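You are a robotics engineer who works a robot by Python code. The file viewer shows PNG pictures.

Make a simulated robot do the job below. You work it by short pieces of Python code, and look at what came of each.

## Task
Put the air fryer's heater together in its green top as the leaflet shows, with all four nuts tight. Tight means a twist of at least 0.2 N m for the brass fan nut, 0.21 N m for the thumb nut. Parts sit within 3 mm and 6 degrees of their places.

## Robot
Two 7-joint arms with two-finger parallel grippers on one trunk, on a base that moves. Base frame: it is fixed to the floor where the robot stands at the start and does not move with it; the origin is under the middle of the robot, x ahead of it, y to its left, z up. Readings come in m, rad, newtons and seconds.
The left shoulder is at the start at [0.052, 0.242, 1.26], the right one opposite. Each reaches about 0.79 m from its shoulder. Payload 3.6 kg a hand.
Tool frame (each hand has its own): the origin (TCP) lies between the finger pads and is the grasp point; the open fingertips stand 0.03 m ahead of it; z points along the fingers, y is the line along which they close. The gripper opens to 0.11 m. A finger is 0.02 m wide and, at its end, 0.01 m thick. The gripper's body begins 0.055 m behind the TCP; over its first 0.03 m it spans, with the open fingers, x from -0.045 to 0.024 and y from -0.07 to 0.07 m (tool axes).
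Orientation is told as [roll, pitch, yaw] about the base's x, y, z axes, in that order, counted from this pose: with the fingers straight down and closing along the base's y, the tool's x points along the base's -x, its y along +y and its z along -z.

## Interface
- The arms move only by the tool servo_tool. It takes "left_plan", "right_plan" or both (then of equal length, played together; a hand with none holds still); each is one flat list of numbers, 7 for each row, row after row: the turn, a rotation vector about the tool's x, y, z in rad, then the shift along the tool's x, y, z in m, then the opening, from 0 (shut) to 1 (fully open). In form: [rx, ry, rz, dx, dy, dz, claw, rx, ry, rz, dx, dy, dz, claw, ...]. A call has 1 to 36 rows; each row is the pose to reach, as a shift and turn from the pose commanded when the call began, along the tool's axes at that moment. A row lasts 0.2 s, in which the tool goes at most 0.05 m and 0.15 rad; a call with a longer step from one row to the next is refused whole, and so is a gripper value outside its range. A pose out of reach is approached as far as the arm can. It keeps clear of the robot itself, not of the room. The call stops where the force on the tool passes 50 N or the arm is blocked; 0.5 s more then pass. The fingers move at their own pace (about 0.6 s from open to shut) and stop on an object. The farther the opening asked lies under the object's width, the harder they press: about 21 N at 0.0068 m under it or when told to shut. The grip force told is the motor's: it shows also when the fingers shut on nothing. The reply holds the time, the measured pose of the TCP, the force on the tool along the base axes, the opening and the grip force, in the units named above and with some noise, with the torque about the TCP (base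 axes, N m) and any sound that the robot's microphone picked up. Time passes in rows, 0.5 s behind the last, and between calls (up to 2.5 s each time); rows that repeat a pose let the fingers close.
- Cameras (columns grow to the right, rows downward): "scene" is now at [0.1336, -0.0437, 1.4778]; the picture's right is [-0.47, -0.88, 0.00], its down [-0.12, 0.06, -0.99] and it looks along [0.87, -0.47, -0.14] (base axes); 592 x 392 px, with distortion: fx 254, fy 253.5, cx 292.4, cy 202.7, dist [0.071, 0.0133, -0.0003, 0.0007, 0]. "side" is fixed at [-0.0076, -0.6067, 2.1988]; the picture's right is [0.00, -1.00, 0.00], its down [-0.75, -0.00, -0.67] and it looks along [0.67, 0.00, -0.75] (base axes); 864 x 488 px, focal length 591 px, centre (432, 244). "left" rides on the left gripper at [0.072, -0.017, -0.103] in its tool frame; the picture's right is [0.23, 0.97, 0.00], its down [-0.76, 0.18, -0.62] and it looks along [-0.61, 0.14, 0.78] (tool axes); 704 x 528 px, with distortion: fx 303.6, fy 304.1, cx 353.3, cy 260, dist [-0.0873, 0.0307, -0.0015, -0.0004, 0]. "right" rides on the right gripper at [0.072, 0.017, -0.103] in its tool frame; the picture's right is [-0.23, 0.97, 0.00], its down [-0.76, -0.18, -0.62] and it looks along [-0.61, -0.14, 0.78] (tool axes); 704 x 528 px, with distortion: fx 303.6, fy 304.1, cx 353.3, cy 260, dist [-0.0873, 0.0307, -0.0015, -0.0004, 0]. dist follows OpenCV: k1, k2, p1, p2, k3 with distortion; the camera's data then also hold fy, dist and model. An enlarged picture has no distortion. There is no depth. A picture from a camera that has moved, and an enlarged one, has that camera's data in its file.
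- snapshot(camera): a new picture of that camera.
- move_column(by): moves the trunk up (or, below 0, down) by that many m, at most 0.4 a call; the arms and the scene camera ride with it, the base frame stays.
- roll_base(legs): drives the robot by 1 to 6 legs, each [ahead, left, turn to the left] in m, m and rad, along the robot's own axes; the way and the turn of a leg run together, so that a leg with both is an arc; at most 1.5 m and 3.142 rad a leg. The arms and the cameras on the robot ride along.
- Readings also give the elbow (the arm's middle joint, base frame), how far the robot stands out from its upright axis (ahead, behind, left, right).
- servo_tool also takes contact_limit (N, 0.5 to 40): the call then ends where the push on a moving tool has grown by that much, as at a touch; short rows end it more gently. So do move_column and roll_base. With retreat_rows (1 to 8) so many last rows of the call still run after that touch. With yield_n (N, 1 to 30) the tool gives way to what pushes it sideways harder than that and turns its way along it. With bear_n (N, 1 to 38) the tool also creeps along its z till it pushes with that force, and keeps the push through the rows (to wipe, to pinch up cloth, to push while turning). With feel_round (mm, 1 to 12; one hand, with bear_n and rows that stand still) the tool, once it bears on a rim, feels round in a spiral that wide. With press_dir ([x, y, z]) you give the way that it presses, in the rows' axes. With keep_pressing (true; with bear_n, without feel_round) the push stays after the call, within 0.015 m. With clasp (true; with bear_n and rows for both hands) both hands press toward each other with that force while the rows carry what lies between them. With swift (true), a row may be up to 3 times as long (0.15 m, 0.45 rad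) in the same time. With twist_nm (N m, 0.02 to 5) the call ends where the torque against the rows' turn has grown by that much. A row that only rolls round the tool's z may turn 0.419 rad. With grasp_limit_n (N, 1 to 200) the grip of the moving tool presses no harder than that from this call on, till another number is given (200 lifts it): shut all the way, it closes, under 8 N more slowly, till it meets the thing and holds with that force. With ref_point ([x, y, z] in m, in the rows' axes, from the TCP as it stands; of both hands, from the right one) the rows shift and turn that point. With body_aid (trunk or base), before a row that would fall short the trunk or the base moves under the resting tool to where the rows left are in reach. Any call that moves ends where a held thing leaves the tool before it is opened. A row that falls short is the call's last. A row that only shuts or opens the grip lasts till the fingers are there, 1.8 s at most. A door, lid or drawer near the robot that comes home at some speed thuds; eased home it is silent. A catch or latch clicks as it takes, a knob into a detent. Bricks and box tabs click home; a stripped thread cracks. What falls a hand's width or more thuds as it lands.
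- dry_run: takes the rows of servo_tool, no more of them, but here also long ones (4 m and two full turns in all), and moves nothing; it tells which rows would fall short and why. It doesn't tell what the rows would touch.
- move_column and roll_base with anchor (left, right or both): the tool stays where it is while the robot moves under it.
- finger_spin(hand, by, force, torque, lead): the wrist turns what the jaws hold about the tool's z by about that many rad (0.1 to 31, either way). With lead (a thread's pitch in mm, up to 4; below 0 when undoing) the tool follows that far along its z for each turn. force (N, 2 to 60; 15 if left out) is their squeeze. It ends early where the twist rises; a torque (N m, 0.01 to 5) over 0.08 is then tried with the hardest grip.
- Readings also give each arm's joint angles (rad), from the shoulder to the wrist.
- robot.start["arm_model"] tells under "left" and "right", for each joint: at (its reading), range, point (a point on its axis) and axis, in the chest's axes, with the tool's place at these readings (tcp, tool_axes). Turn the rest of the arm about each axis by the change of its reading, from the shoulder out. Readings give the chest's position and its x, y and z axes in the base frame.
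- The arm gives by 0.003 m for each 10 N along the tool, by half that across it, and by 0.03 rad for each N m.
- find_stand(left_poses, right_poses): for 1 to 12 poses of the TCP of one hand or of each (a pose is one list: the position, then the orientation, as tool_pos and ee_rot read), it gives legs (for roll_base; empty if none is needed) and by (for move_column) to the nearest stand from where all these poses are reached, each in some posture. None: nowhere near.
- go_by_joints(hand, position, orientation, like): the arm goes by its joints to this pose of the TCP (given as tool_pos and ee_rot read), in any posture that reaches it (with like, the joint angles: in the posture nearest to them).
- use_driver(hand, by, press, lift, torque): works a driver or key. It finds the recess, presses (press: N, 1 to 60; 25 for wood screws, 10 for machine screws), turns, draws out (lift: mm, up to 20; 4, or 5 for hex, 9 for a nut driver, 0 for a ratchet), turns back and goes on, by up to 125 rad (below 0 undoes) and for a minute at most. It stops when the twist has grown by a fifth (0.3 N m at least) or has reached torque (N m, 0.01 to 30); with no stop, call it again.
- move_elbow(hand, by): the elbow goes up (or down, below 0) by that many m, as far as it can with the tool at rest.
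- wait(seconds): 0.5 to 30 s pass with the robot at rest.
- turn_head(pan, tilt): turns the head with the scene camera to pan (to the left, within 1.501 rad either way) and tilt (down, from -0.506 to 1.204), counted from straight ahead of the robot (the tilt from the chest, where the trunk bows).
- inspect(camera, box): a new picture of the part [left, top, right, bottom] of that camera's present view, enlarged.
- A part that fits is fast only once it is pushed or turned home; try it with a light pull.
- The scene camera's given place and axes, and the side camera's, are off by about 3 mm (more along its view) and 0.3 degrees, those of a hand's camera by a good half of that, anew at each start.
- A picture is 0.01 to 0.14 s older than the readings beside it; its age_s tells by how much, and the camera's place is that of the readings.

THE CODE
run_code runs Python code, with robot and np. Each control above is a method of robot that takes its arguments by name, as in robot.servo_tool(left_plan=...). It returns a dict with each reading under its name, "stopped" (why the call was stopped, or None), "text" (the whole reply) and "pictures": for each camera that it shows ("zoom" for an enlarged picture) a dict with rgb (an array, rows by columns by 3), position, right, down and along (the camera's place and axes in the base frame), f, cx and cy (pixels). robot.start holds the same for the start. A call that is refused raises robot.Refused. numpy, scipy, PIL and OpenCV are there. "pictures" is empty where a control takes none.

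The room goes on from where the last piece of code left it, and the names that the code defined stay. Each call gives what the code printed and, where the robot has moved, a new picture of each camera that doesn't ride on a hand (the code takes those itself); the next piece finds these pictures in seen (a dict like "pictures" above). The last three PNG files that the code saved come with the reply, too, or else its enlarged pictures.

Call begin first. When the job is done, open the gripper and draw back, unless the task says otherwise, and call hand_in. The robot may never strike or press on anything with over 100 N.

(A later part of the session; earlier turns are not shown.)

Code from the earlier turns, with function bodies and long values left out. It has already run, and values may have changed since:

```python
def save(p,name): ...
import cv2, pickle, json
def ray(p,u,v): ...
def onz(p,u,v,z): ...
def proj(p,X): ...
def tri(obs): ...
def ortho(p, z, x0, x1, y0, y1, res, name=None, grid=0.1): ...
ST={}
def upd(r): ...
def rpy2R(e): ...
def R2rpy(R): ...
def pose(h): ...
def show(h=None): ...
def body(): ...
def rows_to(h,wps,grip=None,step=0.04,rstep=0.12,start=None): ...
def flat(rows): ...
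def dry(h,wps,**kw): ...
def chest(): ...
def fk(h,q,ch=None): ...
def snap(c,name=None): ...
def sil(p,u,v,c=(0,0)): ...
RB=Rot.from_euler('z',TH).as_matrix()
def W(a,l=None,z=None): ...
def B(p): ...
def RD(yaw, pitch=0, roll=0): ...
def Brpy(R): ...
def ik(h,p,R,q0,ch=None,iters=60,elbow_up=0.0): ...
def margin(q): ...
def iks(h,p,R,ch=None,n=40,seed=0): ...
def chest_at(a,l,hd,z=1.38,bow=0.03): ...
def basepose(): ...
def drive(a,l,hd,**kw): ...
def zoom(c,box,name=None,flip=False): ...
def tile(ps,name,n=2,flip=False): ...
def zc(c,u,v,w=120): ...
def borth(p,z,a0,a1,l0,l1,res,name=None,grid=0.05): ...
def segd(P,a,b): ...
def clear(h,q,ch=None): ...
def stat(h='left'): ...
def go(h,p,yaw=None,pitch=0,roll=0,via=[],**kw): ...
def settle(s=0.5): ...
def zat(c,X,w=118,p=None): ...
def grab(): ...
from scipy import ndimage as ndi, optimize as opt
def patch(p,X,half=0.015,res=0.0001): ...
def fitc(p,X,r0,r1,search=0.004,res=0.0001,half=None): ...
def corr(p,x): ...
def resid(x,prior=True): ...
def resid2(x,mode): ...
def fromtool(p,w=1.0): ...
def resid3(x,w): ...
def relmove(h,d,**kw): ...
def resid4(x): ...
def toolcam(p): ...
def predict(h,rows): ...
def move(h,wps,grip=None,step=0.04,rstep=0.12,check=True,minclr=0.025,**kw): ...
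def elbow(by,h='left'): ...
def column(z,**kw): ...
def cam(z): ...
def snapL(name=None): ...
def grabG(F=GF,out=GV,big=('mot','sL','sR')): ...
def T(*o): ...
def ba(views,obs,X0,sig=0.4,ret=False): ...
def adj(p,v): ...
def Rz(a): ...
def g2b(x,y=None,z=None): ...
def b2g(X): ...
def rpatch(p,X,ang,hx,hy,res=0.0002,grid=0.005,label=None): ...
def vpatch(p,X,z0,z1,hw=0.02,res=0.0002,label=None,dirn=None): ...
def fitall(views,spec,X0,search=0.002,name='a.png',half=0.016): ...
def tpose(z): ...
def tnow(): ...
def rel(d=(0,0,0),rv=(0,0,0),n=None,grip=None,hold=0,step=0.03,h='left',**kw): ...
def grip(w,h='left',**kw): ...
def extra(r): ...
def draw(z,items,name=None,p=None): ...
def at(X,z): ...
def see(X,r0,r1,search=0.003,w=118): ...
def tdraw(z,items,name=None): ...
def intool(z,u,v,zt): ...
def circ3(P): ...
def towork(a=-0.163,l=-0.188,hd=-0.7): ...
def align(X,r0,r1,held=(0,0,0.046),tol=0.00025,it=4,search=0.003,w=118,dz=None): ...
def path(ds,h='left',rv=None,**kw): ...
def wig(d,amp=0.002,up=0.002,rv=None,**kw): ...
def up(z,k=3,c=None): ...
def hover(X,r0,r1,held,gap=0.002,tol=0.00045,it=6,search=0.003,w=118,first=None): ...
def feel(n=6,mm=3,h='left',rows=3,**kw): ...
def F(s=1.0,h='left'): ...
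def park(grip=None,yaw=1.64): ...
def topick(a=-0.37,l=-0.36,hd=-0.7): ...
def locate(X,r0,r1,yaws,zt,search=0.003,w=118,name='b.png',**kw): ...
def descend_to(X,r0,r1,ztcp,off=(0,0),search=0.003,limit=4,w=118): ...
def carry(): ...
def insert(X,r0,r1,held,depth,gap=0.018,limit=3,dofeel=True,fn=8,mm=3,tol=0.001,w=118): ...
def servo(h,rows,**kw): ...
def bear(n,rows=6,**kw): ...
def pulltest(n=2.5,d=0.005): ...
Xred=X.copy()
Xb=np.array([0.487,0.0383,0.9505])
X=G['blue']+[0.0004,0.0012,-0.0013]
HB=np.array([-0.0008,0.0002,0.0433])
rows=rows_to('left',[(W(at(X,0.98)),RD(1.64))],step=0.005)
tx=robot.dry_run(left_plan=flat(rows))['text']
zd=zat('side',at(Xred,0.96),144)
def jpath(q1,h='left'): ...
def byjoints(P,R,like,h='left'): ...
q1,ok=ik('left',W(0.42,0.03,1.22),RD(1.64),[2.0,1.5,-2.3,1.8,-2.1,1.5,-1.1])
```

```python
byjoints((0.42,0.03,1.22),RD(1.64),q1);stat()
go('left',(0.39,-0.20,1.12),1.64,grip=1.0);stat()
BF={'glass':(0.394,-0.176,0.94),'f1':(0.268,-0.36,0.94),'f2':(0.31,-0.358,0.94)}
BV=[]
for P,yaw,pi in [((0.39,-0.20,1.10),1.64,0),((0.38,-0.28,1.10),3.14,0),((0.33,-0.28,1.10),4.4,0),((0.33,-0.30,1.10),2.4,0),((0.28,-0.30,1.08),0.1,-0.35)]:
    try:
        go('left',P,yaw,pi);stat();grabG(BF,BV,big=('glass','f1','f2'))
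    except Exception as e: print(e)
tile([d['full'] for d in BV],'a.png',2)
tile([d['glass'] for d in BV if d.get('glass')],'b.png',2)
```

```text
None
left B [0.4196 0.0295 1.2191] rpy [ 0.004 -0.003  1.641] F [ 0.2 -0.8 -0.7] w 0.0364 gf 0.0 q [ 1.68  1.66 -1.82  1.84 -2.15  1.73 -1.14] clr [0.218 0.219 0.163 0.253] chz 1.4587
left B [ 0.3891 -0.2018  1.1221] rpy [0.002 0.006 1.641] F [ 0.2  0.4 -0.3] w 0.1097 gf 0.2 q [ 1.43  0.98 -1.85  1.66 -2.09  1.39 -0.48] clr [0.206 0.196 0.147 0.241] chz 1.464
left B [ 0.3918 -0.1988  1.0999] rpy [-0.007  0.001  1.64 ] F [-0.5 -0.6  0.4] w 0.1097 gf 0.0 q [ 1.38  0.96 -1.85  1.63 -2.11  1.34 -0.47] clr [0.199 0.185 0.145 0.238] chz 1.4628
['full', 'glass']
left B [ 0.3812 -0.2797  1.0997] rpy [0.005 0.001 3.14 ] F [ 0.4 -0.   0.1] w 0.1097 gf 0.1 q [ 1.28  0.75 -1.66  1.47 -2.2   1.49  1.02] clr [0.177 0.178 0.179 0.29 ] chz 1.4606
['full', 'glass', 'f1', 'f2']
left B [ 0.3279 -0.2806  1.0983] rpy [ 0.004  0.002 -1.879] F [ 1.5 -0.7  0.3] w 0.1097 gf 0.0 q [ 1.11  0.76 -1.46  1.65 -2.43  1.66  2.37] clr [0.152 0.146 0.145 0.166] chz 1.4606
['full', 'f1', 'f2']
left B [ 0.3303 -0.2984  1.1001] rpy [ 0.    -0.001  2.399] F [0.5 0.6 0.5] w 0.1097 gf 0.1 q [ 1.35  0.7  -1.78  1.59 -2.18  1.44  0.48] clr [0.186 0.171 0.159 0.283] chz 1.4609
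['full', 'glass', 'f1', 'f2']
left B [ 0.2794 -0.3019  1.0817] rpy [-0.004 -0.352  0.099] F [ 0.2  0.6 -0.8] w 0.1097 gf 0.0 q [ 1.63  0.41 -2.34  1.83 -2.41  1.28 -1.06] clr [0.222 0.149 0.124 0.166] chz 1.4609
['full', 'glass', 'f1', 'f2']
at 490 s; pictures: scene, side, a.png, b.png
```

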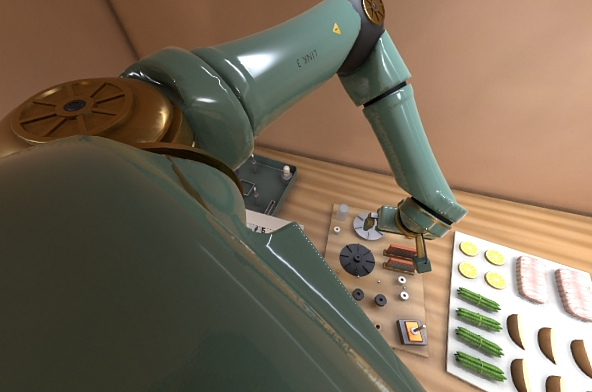

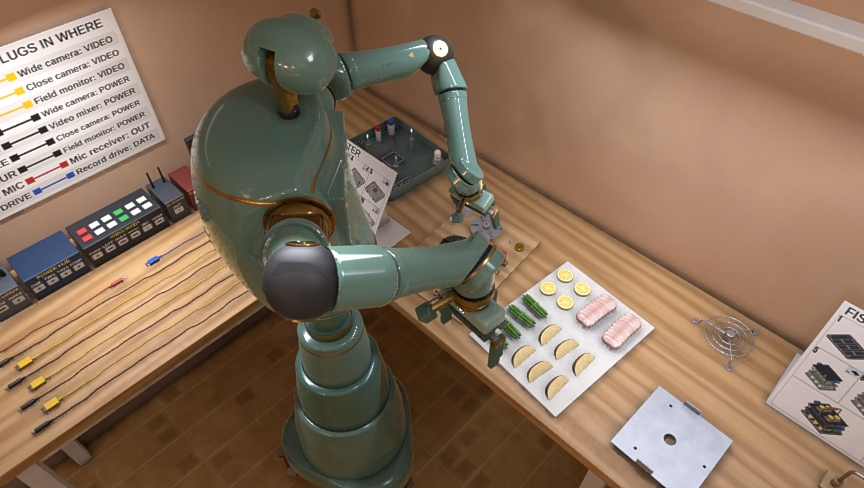

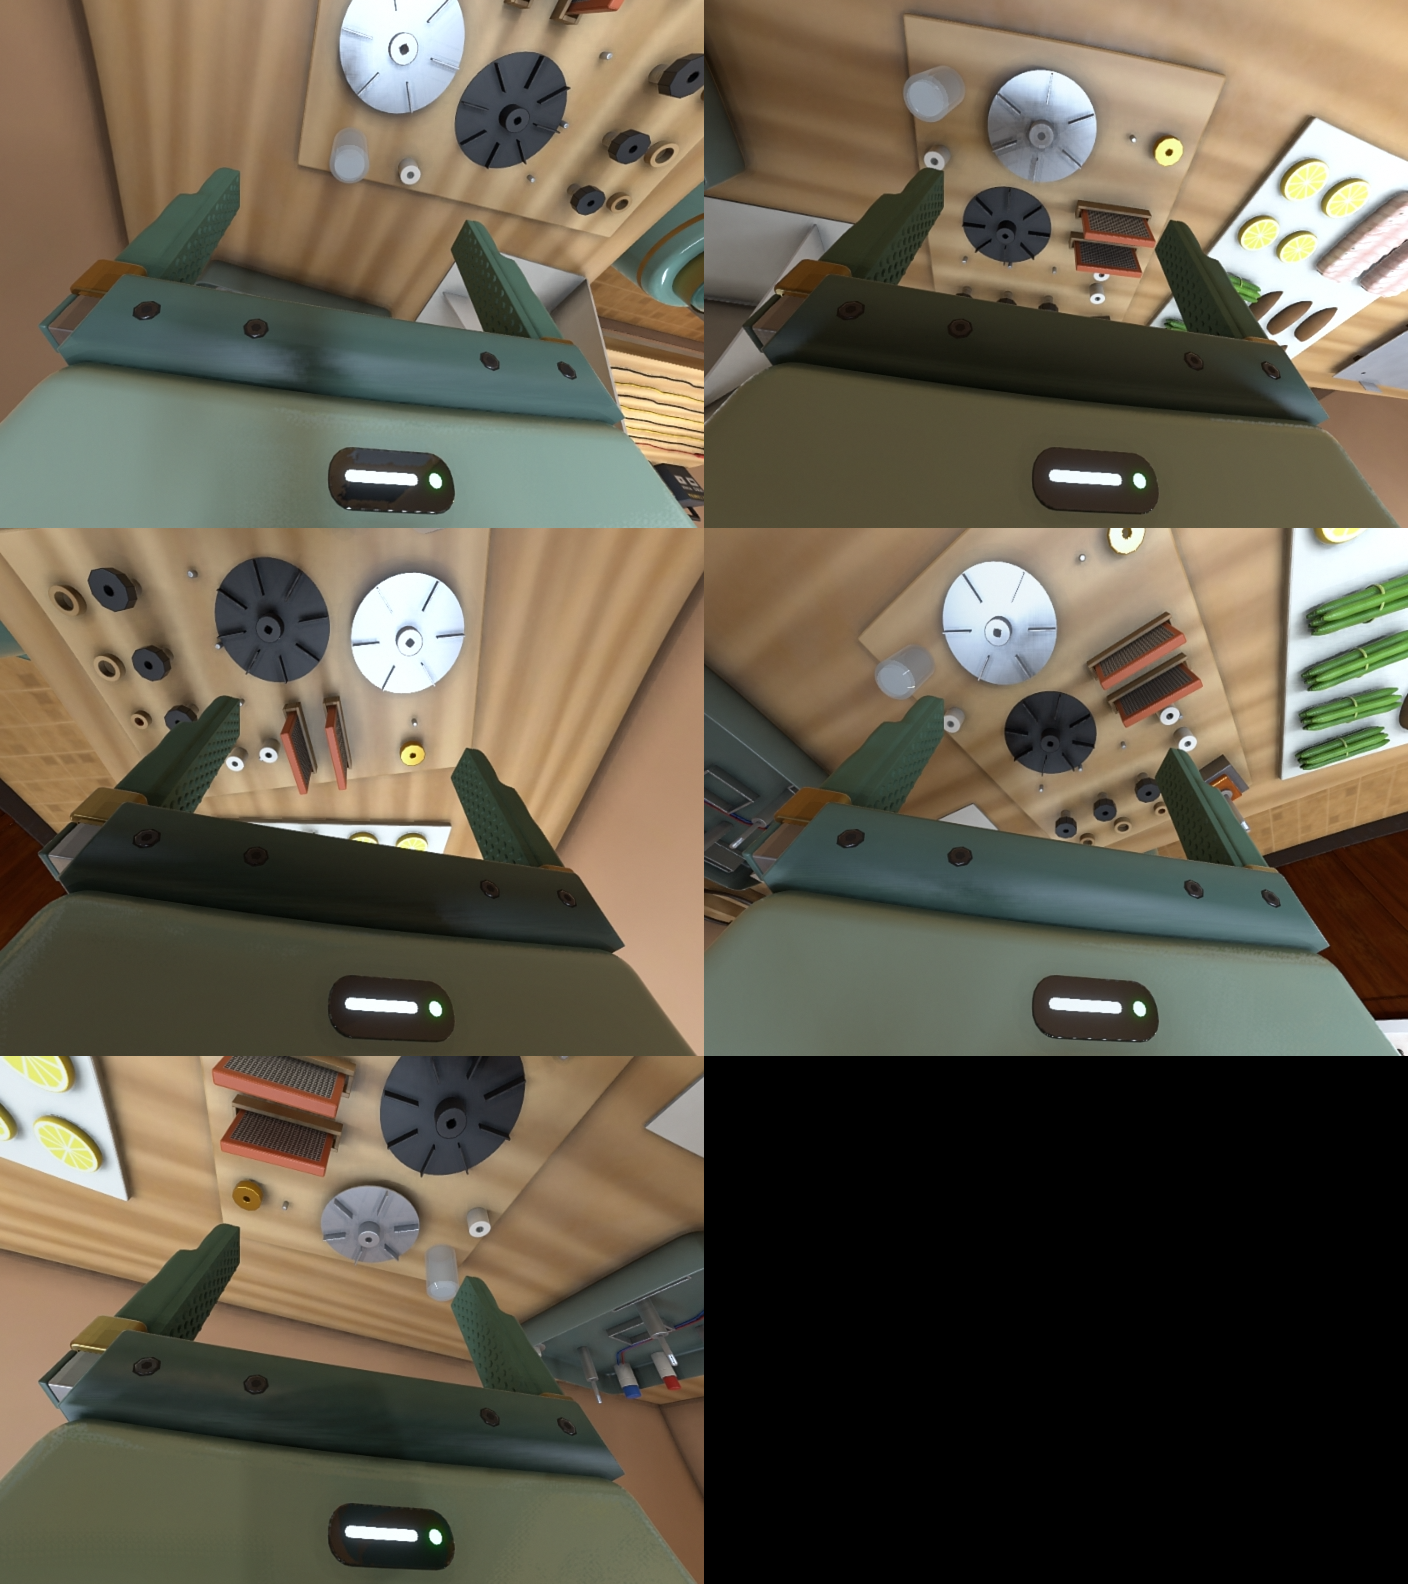

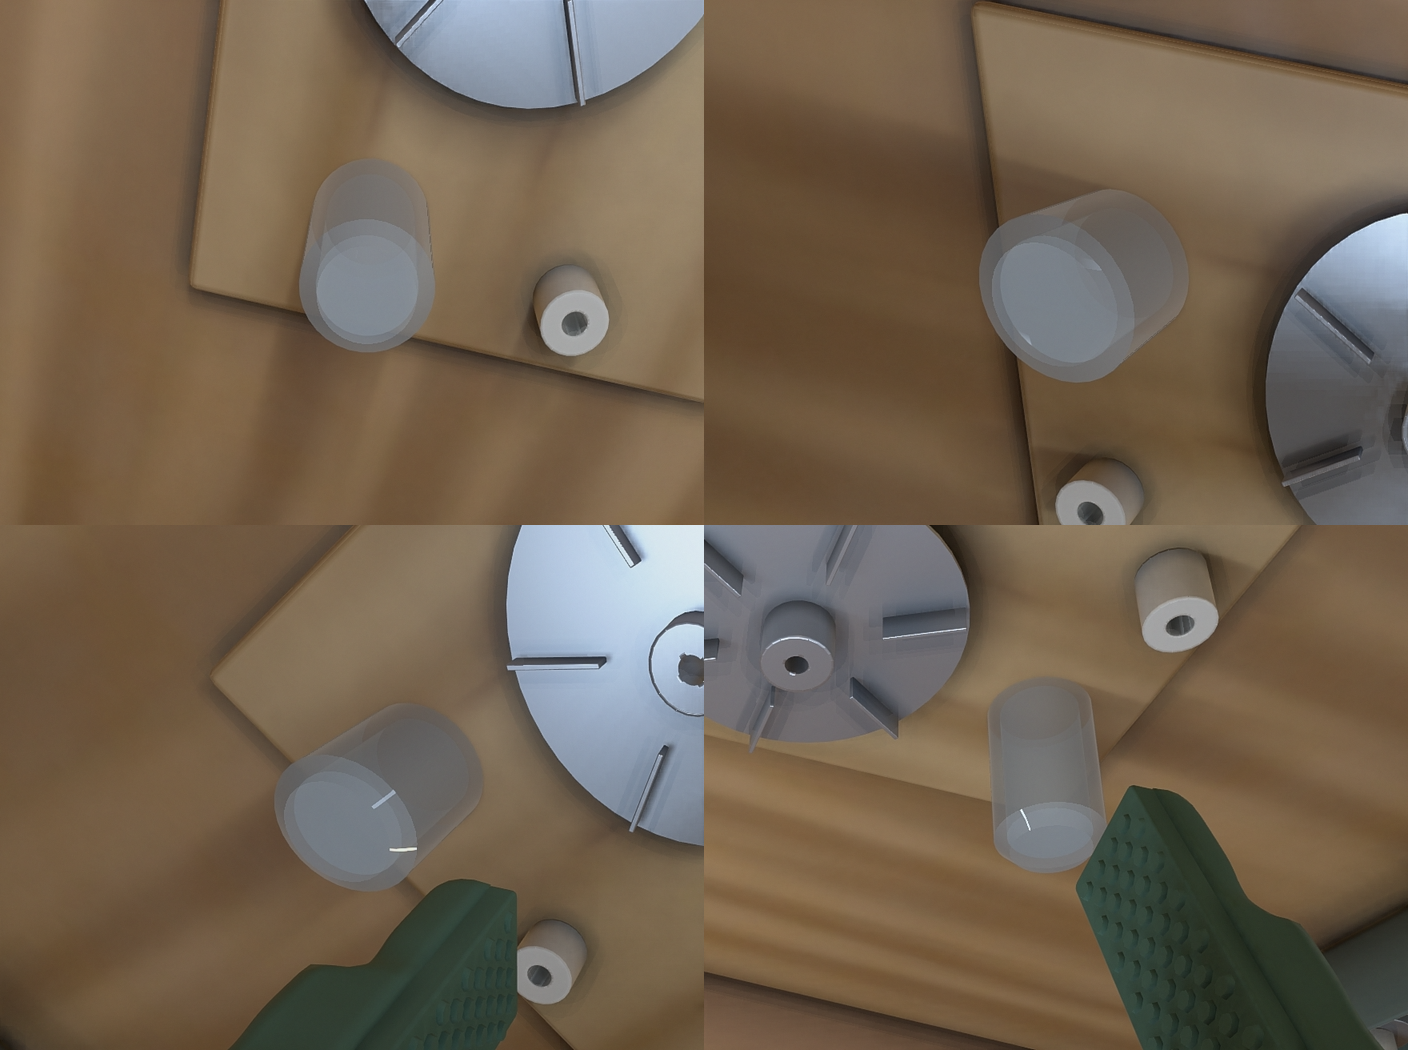

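```python
def TZ(key,*o,views=None):
    X,e=tri([(cam((views or BV)[i][key]),u,v) for i,u,v in o]);return B(X),e.max()
print(TZ('glass',(0,367,286),(1,1057-704,301),(3,346,827-525),(4,1049-704,836-525)))
Xg=TZ('glass',(0,367,286),(1,1057-704,301),(3,346,827-525),(4,1049-704,836-525))[0]
P_,o_=fitall(BV,{'top':('glass',0.0145,0.0165),'bot':('glass',0.0145,0.0165)},{'top':Xg,'bot':at(Xg,0.912)},0.002,name='b.png');print(P_)
tile([BV[i][k] for i in [1,2,3,4] for k in ['f1']],'a.png',2)
```

```text
(array([ 0.3912, -0.1792,  0.9612]), np.float64(0.001140547829192466))
ba rms 0.09 bad []
{'top': array([ 0.3913, -0.1791,  0.9611]), 'bot': array([ 0.3912, -0.179 ,  0.9112])}
at 490 s; pictures: b.png, a.png
```

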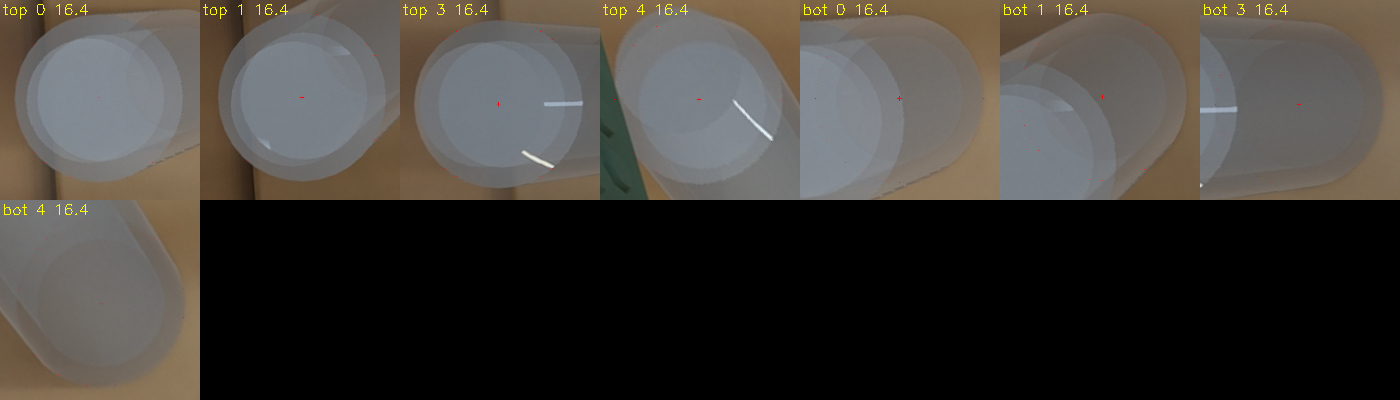

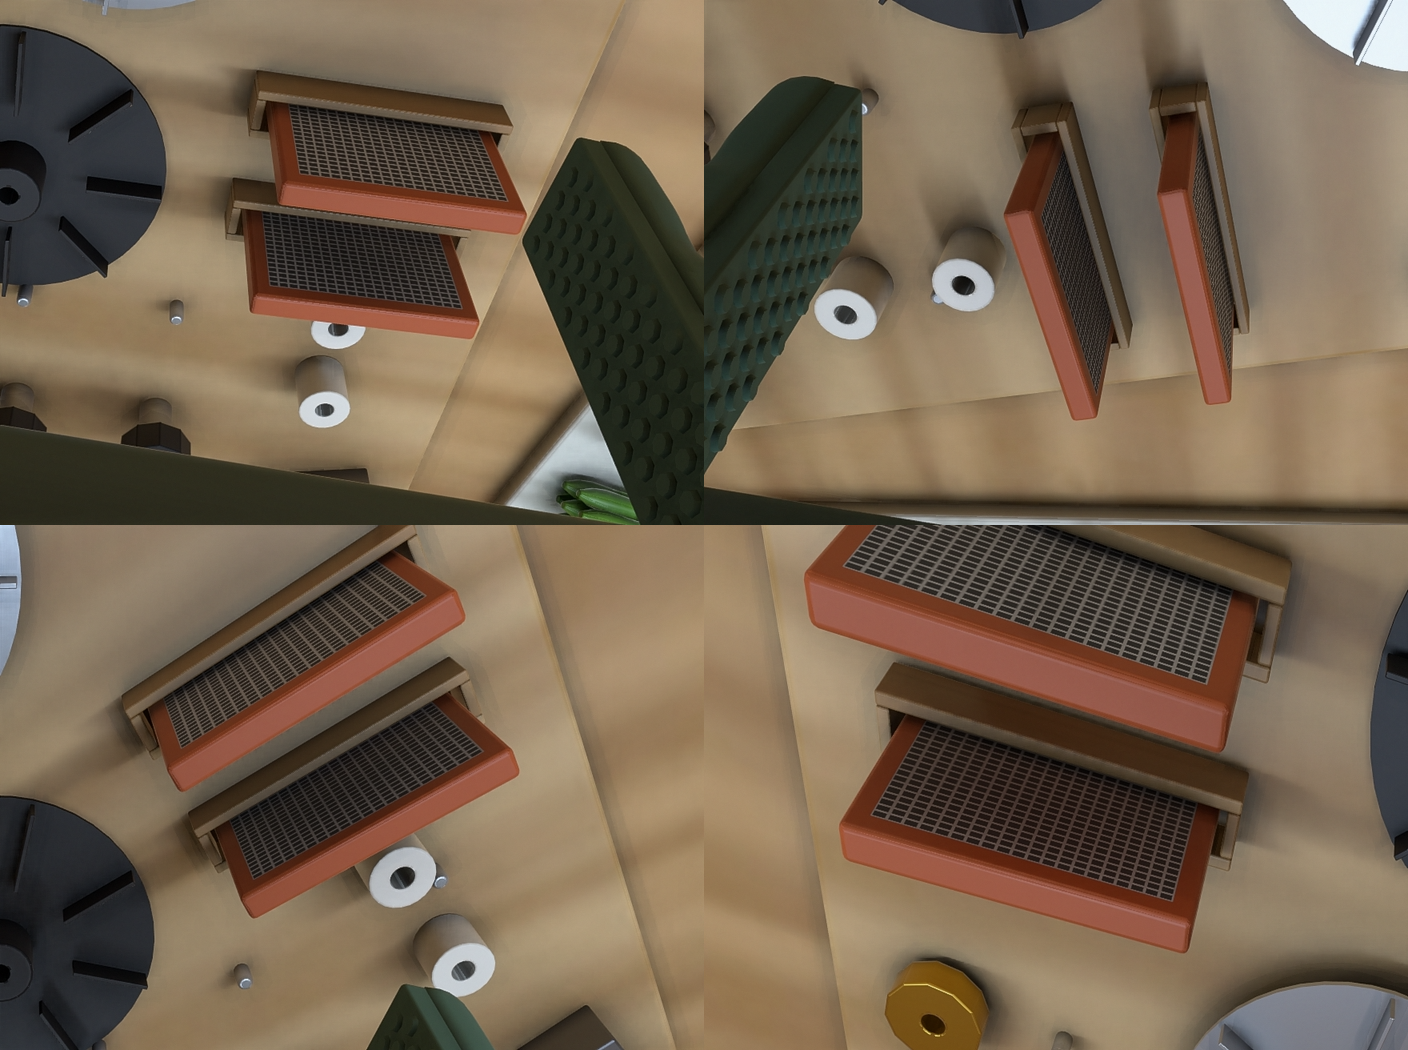

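```python
X=P_['top'].copy()
go('left',at(X,1.03),1.64,via=[(W(0.35,-0.24,1.09),RD(0.9))],grip=0.048/0.11);stat()
c,t,R,v,z=descend_to(X,0.016,0.0168,X[2]+0.002,w=160)
r=grip(0,grasp_limit_n=12);settle(1.0);stat()
c,r,t,R,v,z2=see(X,0.016,0.0168,w=160);print('gripped',(R.T@(c-t)*1000).round(2),t);tg=t.copy();hc=R.T@(c-t)
r=rel((0,0,0.03),n=6,contact_limit=8);settle();stat()
z3=zat('left',at(X,0.96),160);HB=np.array([hc[0],0,hc[2]+0.05])
tile([z,z2,tdraw(z3,[('c',HB,0.0164),('c',HB-[0,0,0.05],0.0164)])],'a.png',2)
go('left',at(Xb,1.06),1.64,via=[(W(at(X,1.09)),None),(W(at(Xb,1.09)),None)]);stat()
```

```text
left B [ 0.3915 -0.1788  1.0293] rpy [ 0.006 -0.001  1.642] F [ 0.6  0.2 -1.1] w 0.0476 gf 0.1 q [ 1.33  0.9  -2.02  1.49 -1.99  1.08 -0.42] clr [0.185 0.157 0.125 0.228] chz 1.4609
at grasp: in tool [-0.03 -0.75  2.33] r 16.41 t [ 0.3901 -0.1797  0.9634]
left B [ 0.3904 -0.1797  0.9635] rpy [-0.001 -0.001  1.641] F [0.8 0.5 0.9] w 0.0325 gf 12.6 q [ 1.17  0.79 -1.99  1.29 -1.96  0.95 -0.44] clr [0.153 0.13  0.11  0.215] chz 1.4609
gripped [0.39 0.28 2.28] [ 0.3904 -0.1797  0.9634]
left B [ 0.3904 -0.1794  0.9938] rpy [-0.001 -0.001  1.641] F [ 0.1  0.5 -1.2] w 0.0325 gf 12.0 q [ 1.28  0.85 -2.05  1.41 -1.96  0.99 -0.4 ] clr [0.17  0.143 0.117 0.22 ] chz 1.4573
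left B [0.4839 0.0392 1.0584] rpy [ 0.002 -0.001  1.639] F [-0.4 -0.3 -1.2] w 0.0325 gf 12.2 q [ 1.38  1.3  -2.07  1.28 -1.68  1.05 -1.15] clr [0.201 0.197 0.209 0.275] chz 1.46
at 505 s; pictures: scene, side, a.png
```

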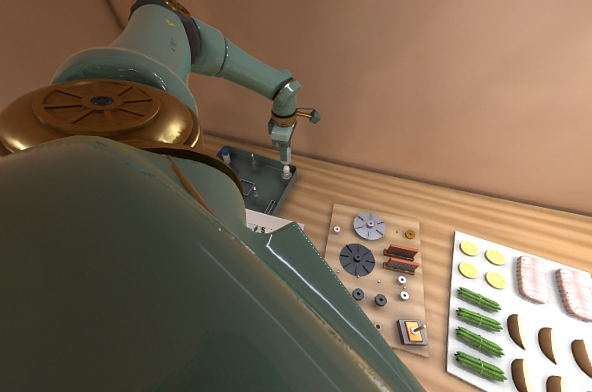

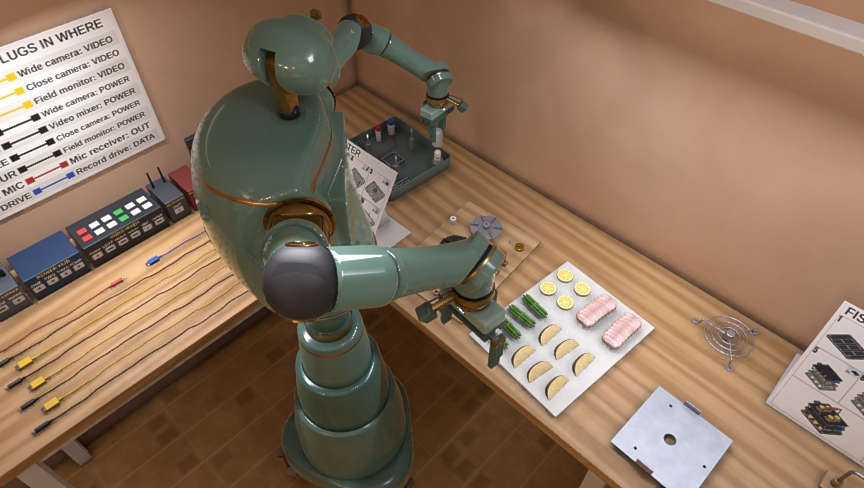

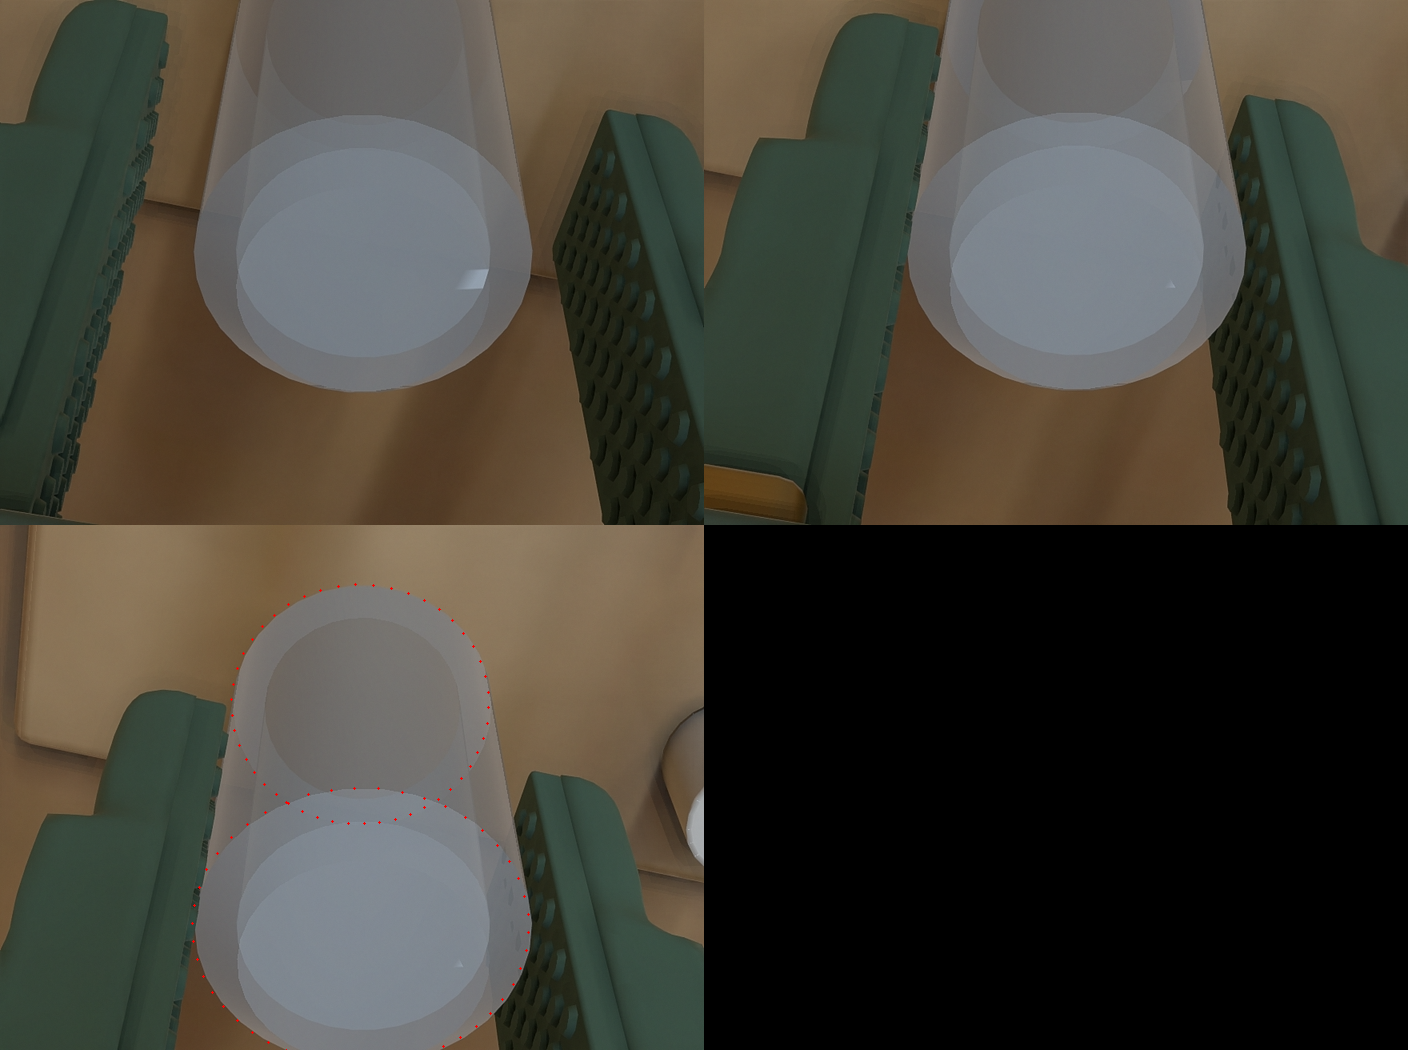

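```python
HB=np.array([0.0004,0.0002,0.0523]);XF=at(Xb,0.939)
c,t,R,v,z=hover(XF,0.0175,0.0185,HB,gap=0.05,tol=0.0009,it=4,w=160)
r=rel((0,0,-0.033),n=11,contact_limit=3)
settle();c,rr,t,R,v2,z2=see(XF,0.0175,0.0185,w=160);d=c-(t+R@HB);print(d,rr)
tile([z,z2,v,v2],'a.png')
```

```text
hover [  1.26  -0.59 -67.3 ] r 18.20 c [0.4863 0.0377 0.939 ] tilt [-0.0005  0.0008]
hover [ -0.69   0.96 -51.39] r 18.24 c [0.4861 0.0381 0.939 ] tilt [-0.0006  0.0017]
hover [ -0.04   0.5  -51.46] r 18.28 c [0.4863 0.0379 0.939 ] tilt [0.0001 0.0019]
[-0.0009  0.0003 -0.0172] 0.018459091689590937
at 511 s; pictures: scene, side, a.png
```

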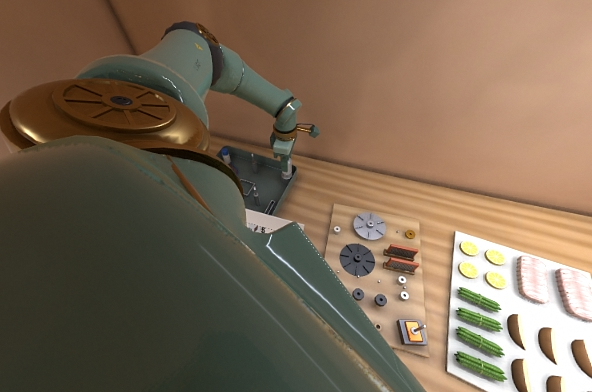

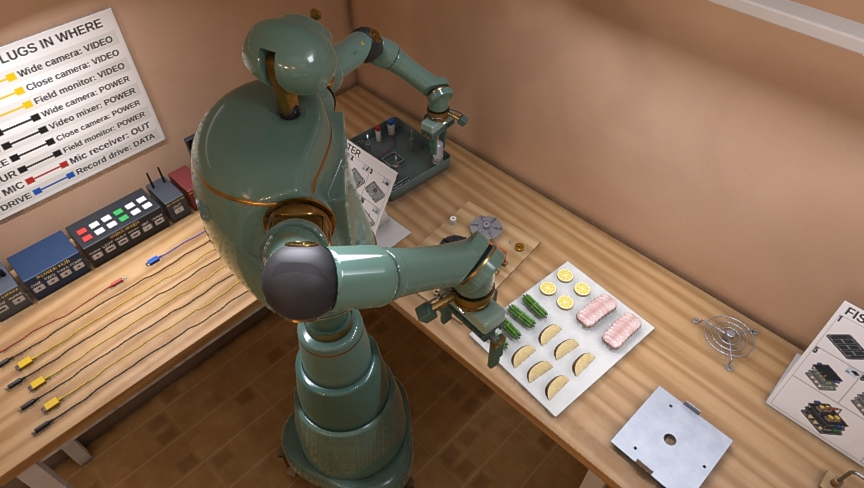

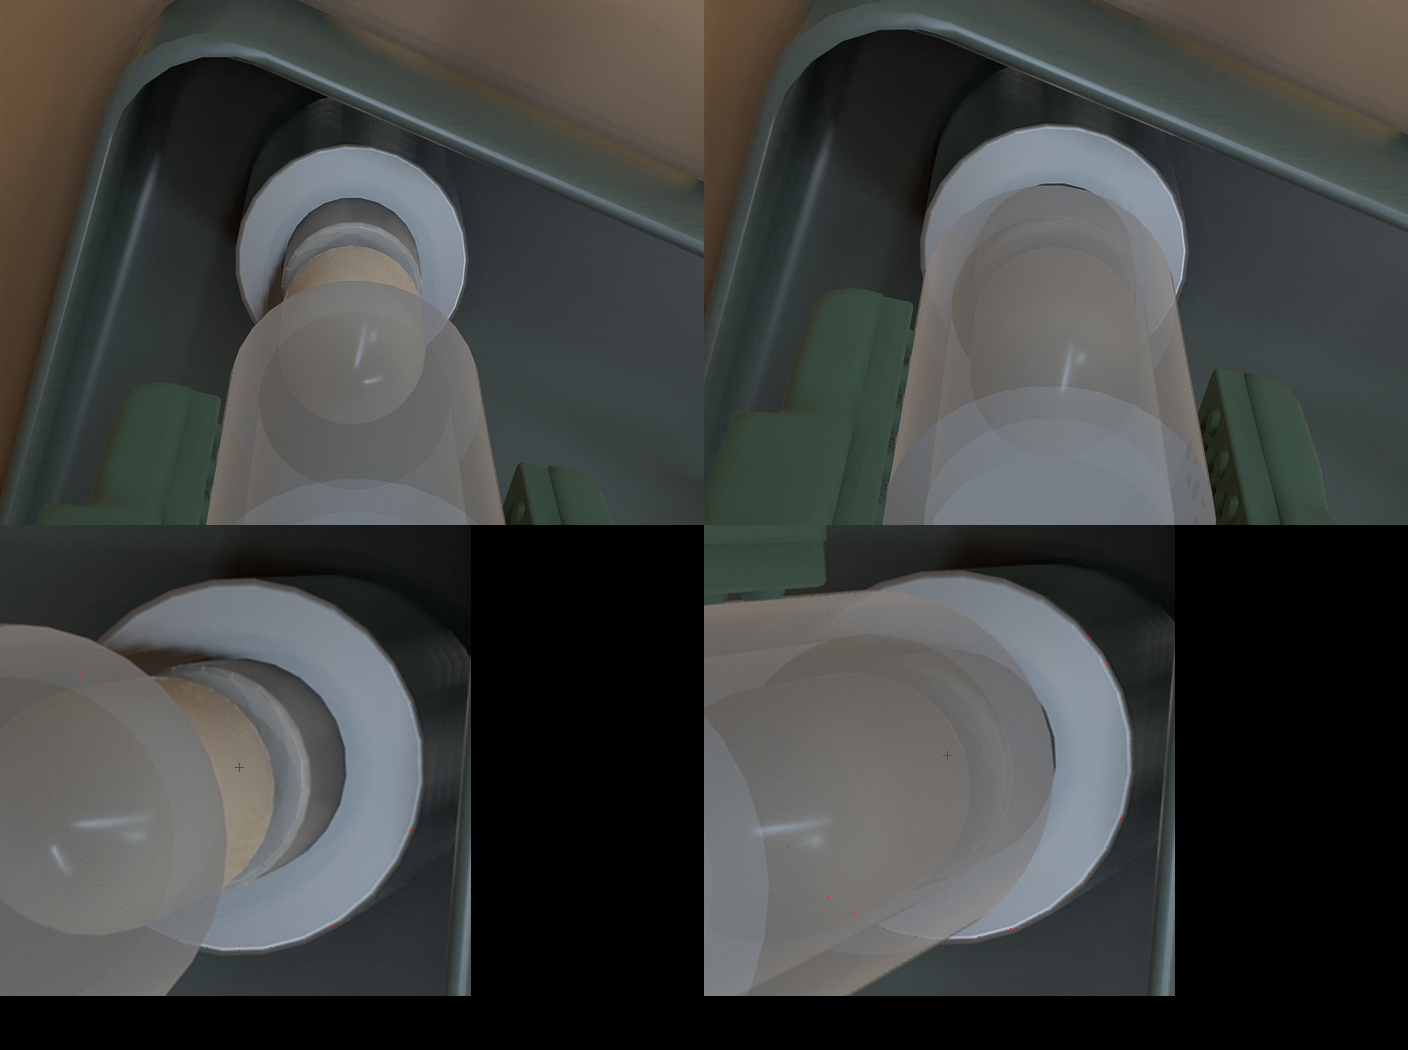

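```python
rel((d[0],d[1],-0.002));z0=t[2]+d[2]
r=rel((0,0,-0.02),n=20,contact_limit=3.5);print(F(),tnow()[0],'expected z',z0)
z1=zat('left',XF,160)
bear(6,6);z2=zat('left',XF,160);zd=zat('side',at(Xb,0.96),144)
tile([z1,z2,up(zd,3)],'a.png')
```

```text
STOPPED: stopped in row 20 (left hand): the force on the tool changed by as much as was asked; the commanded pose now l
   >> heard: snap
[0.9294 1.6333 1.7   ] [0.4875 0.0398 0.9903] expected z 0.9913008240992206
bear 6 [1.6805 2.2948 5.06  ] [0.4876 0.0398 0.9903]
at 518 s; pictures: scene, side, a.png
```

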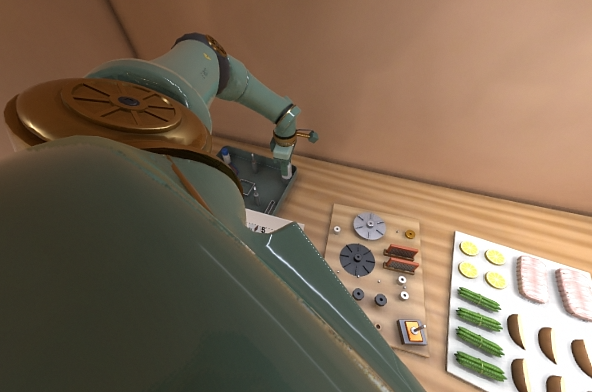

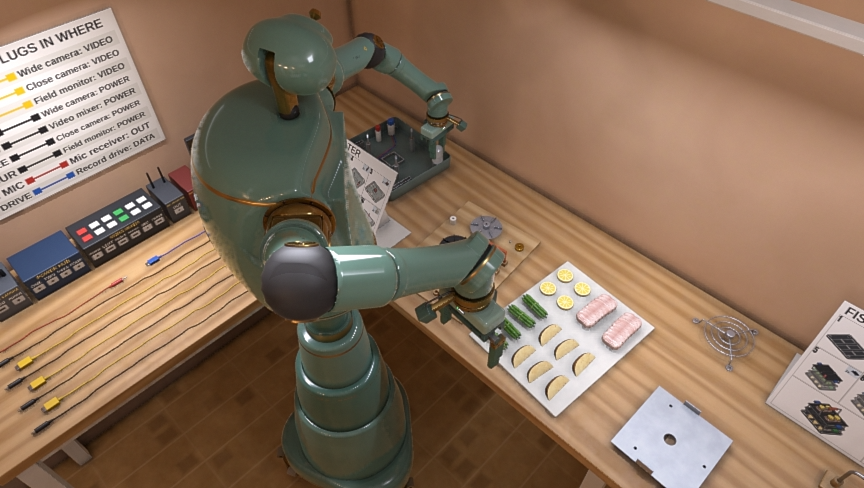

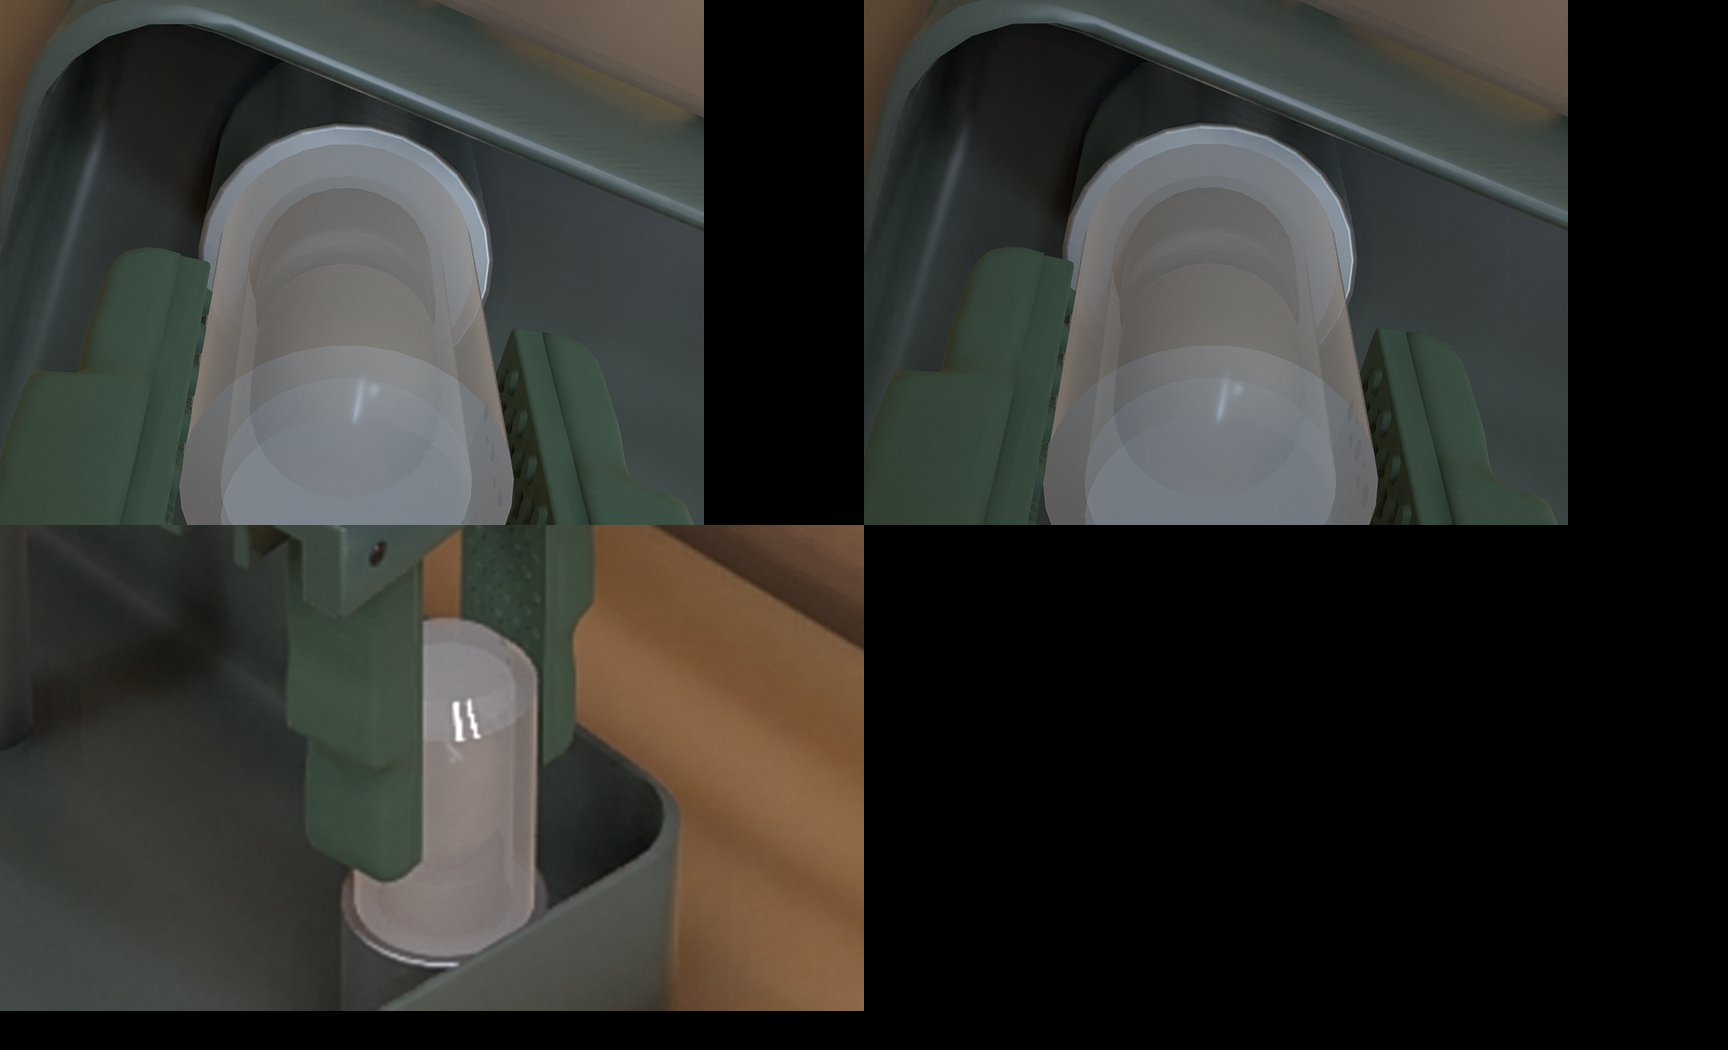

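```python
grip(0.05);rel((0,0,0.07),n=4);park(0.026/0.11)
cs={'f1L':[(1,251,304),(2,1017-704,213),(3,250,908-525),(4,1225-704,729-525)],'f1R':[(1,476,329),(2,1085-704,417),(3,516,762-525),(4,807-704,601-525)],
'f2L':[(1,278,194),(2,1174-704,193),(3,175,780-525),(4,1188-704,937-525)],'f2R':[(1,524,223),(2,1218-704,403),(3,461,606-525),(4,842-704,842-525)]}
FC={}
for n,o in cs.items(): FC[n],e=TZ('f1',*o);print(n,FC[n],e)
ims=[]
for f in ['f1','f2']:
    m=(FC[f+'L']+FC[f+'R'])/2;d=FC[f+'L']-FC[f+'R'];ang=np.arctan2(d[1],d[0]);print(f,m,ang,np.linalg.norm(d))
    ims+=[rpatch(cam(BV[i][f]),m,ang,0.042,0.014,label='%s %d'%(f,i)) for i in [1,2,3,4]]
tile(ims,'a.png',8)
```

```text
f1L [ 0.2643 -0.327   0.9665] 0.0008190946838917838
f1R [ 0.2694 -0.3955  0.9665] 0.0010257613150622246
f2L [ 0.3044 -0.3241  0.967 ] 0.0012890552559093106
f2R [ 0.3092 -0.3928  0.9666] 0.001141492784146529
f1 [ 0.2669 -0.3613  0.9665] 1.6457236910228723 0.06865547568907421
f2 [ 0.3068 -0.3584  0.9668] 1.6404976366973378 0.06892721602812597
at 523 s; pictures: scene, side, a.png
```

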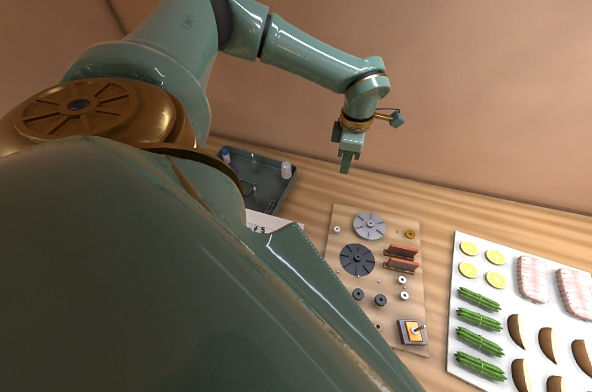

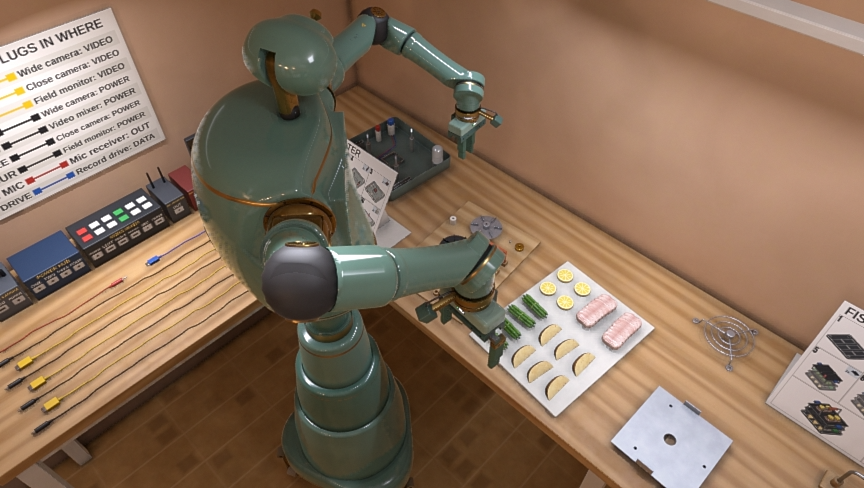

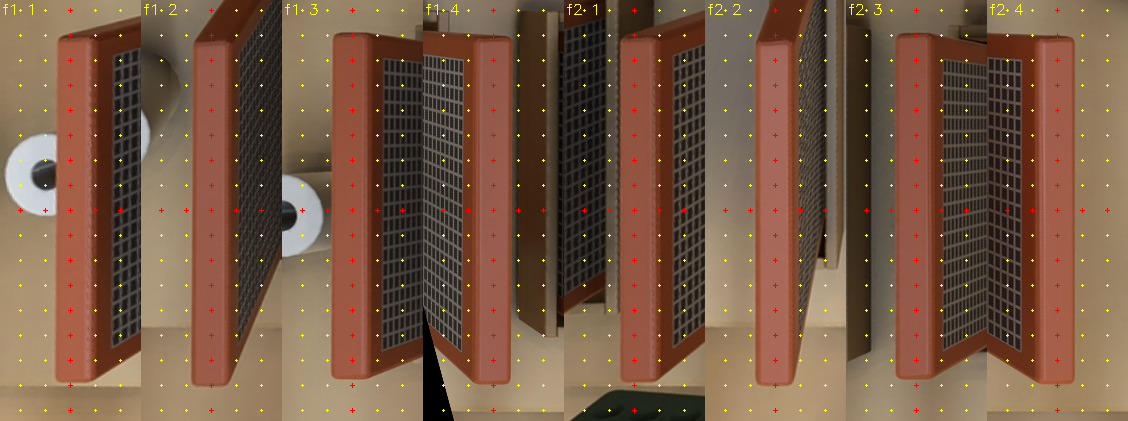

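```python
def segs(polys,ds=0.001):
    P=[];Tn=[]
    for pl in polys:
        pl=np.array(pl,float)
        for a,b in zip(pl[:-1],pl[1:]):
            L=np.linalg.norm(b-a);n=max(1,int(L/ds))
            for s_ in (np.arange(n)+0.5)/n: P.append(a+(b-a)*s_);Tn.append((b-a)/L)
    return np.array(P),np.array(Tn)
def rect(hx,hy,z=0,c=(0,0)): return [(c[0]+sx*hx,c[1]+sy*hy,z) for sx,sy in [(1,1),(1,-1),(-1,-1),(-1,1),(1,1)]]
def circ(r,z=0,c=(0,0),n=24,a0=0,a1=2*np.pi): return [(c[0]+r*np.cos(t),c[1]+r*np.sin(t),z) for t in np.linspace(a0,a1,n+1)]
def grads(z,sig):
    f=ndi.gaussian_filter(z['rgb'].astype(np.float32),(sig,sig,0));return np.gradient(f,axis=1),np.gradient(f,axis=0)
def pin(p,P):
    c=P-p['position'];zz=c@p['along'];return np.stack([p['cx']+p['f']*(c@p['right'])/zz,p['cy']+p['f']*(c@p['down'])/zz],-1)
def fitshape(zs,polys,X,ang,search=0.003,asearch=0.0,free='xya',ds=0.001,step=0.0005,cams=None):
    """fit position/turn (and z) of a wire model to the edges in zoom pictures"""
    zs=zs if isinstance(zs,list) else [zs];cams=cams or [cam(z) for z in zs];P,Tn=segs(polys,ds)
    def score(x,Gs):
        Q=Rz(ang+x[3]);Pw=W(np.array(X)+x[:3]+P@Q.T);Tw=Tn@Q.T@RB.T;tot=0
        for p,(gx,gy) in zip(cams,Gs):
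            uv=pin(p,Pw);t=pin(p,Pw+Tw*1e-4)-uv;t/=np.linalg.norm(t,axis=1)[:,None]+1e-12
            m=uv.astype(np.float32)[None];a=cv2.remap(gx,m[...,0],m[...,1],cv2.INTER_LINEAR)[0];b=cv2.remap(gy,m[...,0],m[...,1],cv2.INTER_LINEAR)[0]
            tot+=np.sqrt(np.linalg.norm(-a*t[:,1:]+b*t[:,:1],axis=1)+0.05).mean()
        return -tot
    Gs=[grads(z,1.8) for z in zs];g=np.arange(-search,search+1e-9,step)
    cand=[(score(np.array([a,b,0,c]),Gs),a,b,c) for a in g for b in g for c in (np.arange(-asearch,asearch+1e-9,0.01) if asearch else [0])]
    cand.sort();Gs=[grads(z,1.0) for z in zs];idx=[i for i,k in enumerate('xyza') if k in free];sc=np.array([0.0003,0.0003,0.0005,0.006]);best=None
    for _,a,b,c in cand[:4]:
        x0=np.array([a,b,0,c])
        def f(y):
            x=x0.copy();x[idx]+=y*sc[idx];return score(x,Gs)
        o=opt.minimize(f,np.zeros(len(idx)),method='Nelder-Mead',options=dict(initial_simplex=np.vstack([np.zeros(len(idx)),np.eye(len(idx))]),xatol=0.02,fatol=1e-5))
        if best is None or o.fun<best[0]:
            x=x0.copy();x[idx]+=o.x*sc[idx];best=(o.fun,x)
    x=best[1];Xn=np.array(X)+x[:3];an=ang+x[3];vis=[]
    for z,p in zip(zs,cams):
        im=z['rgb'].copy()
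        for u,v in pin(p,W(Xn+P@Rz(an).T)):
            if abs(u)<5000 and abs(v)<5000: cv2.circle(im,(int(round(u)),int(round(v))),1,(0,255,0),-1)
        vis.append(im)
    return Xn,an,vis
def yawof(R): return np.arctan2(-R[1,0],-R[0,0])
def wrap(a): return (a+np.pi)%(2*np.pi)-np.pi
FT=[rect(0.0346,0.0038)]
X=np.array([0.3066,-0.3584,0.966]);ang=1.642
go('left',at(X,1.02),ang,via=[(W(at(X,1.10)),RD(ang))]);stat();settle()
z=zat('left',X,200);Xn,an,vis=fitshape(z,FT,X,ang);t,R=tpose(z);print(Xn,an,t,yawof(R));tile(vis,'a.png',1)
```

```text
left B [ 0.3049 -0.3589  1.0184] rpy [0.003 0.003 1.644] F [-0.1 -0.4  0. ] w 0.0258 gf 0.1 q [ 1.24  0.41 -1.89  1.24 -2.09  1.24 -0.21] clr [0.15  0.135 0.19  0.314] chz 1.4631
[ 0.3069 -0.3582  0.966 ] 1.6436085248680985 [ 0.3069 -0.3595  1.0178] 1.6426801898323466
at 525 s; pictures: scene, side, a.png
```

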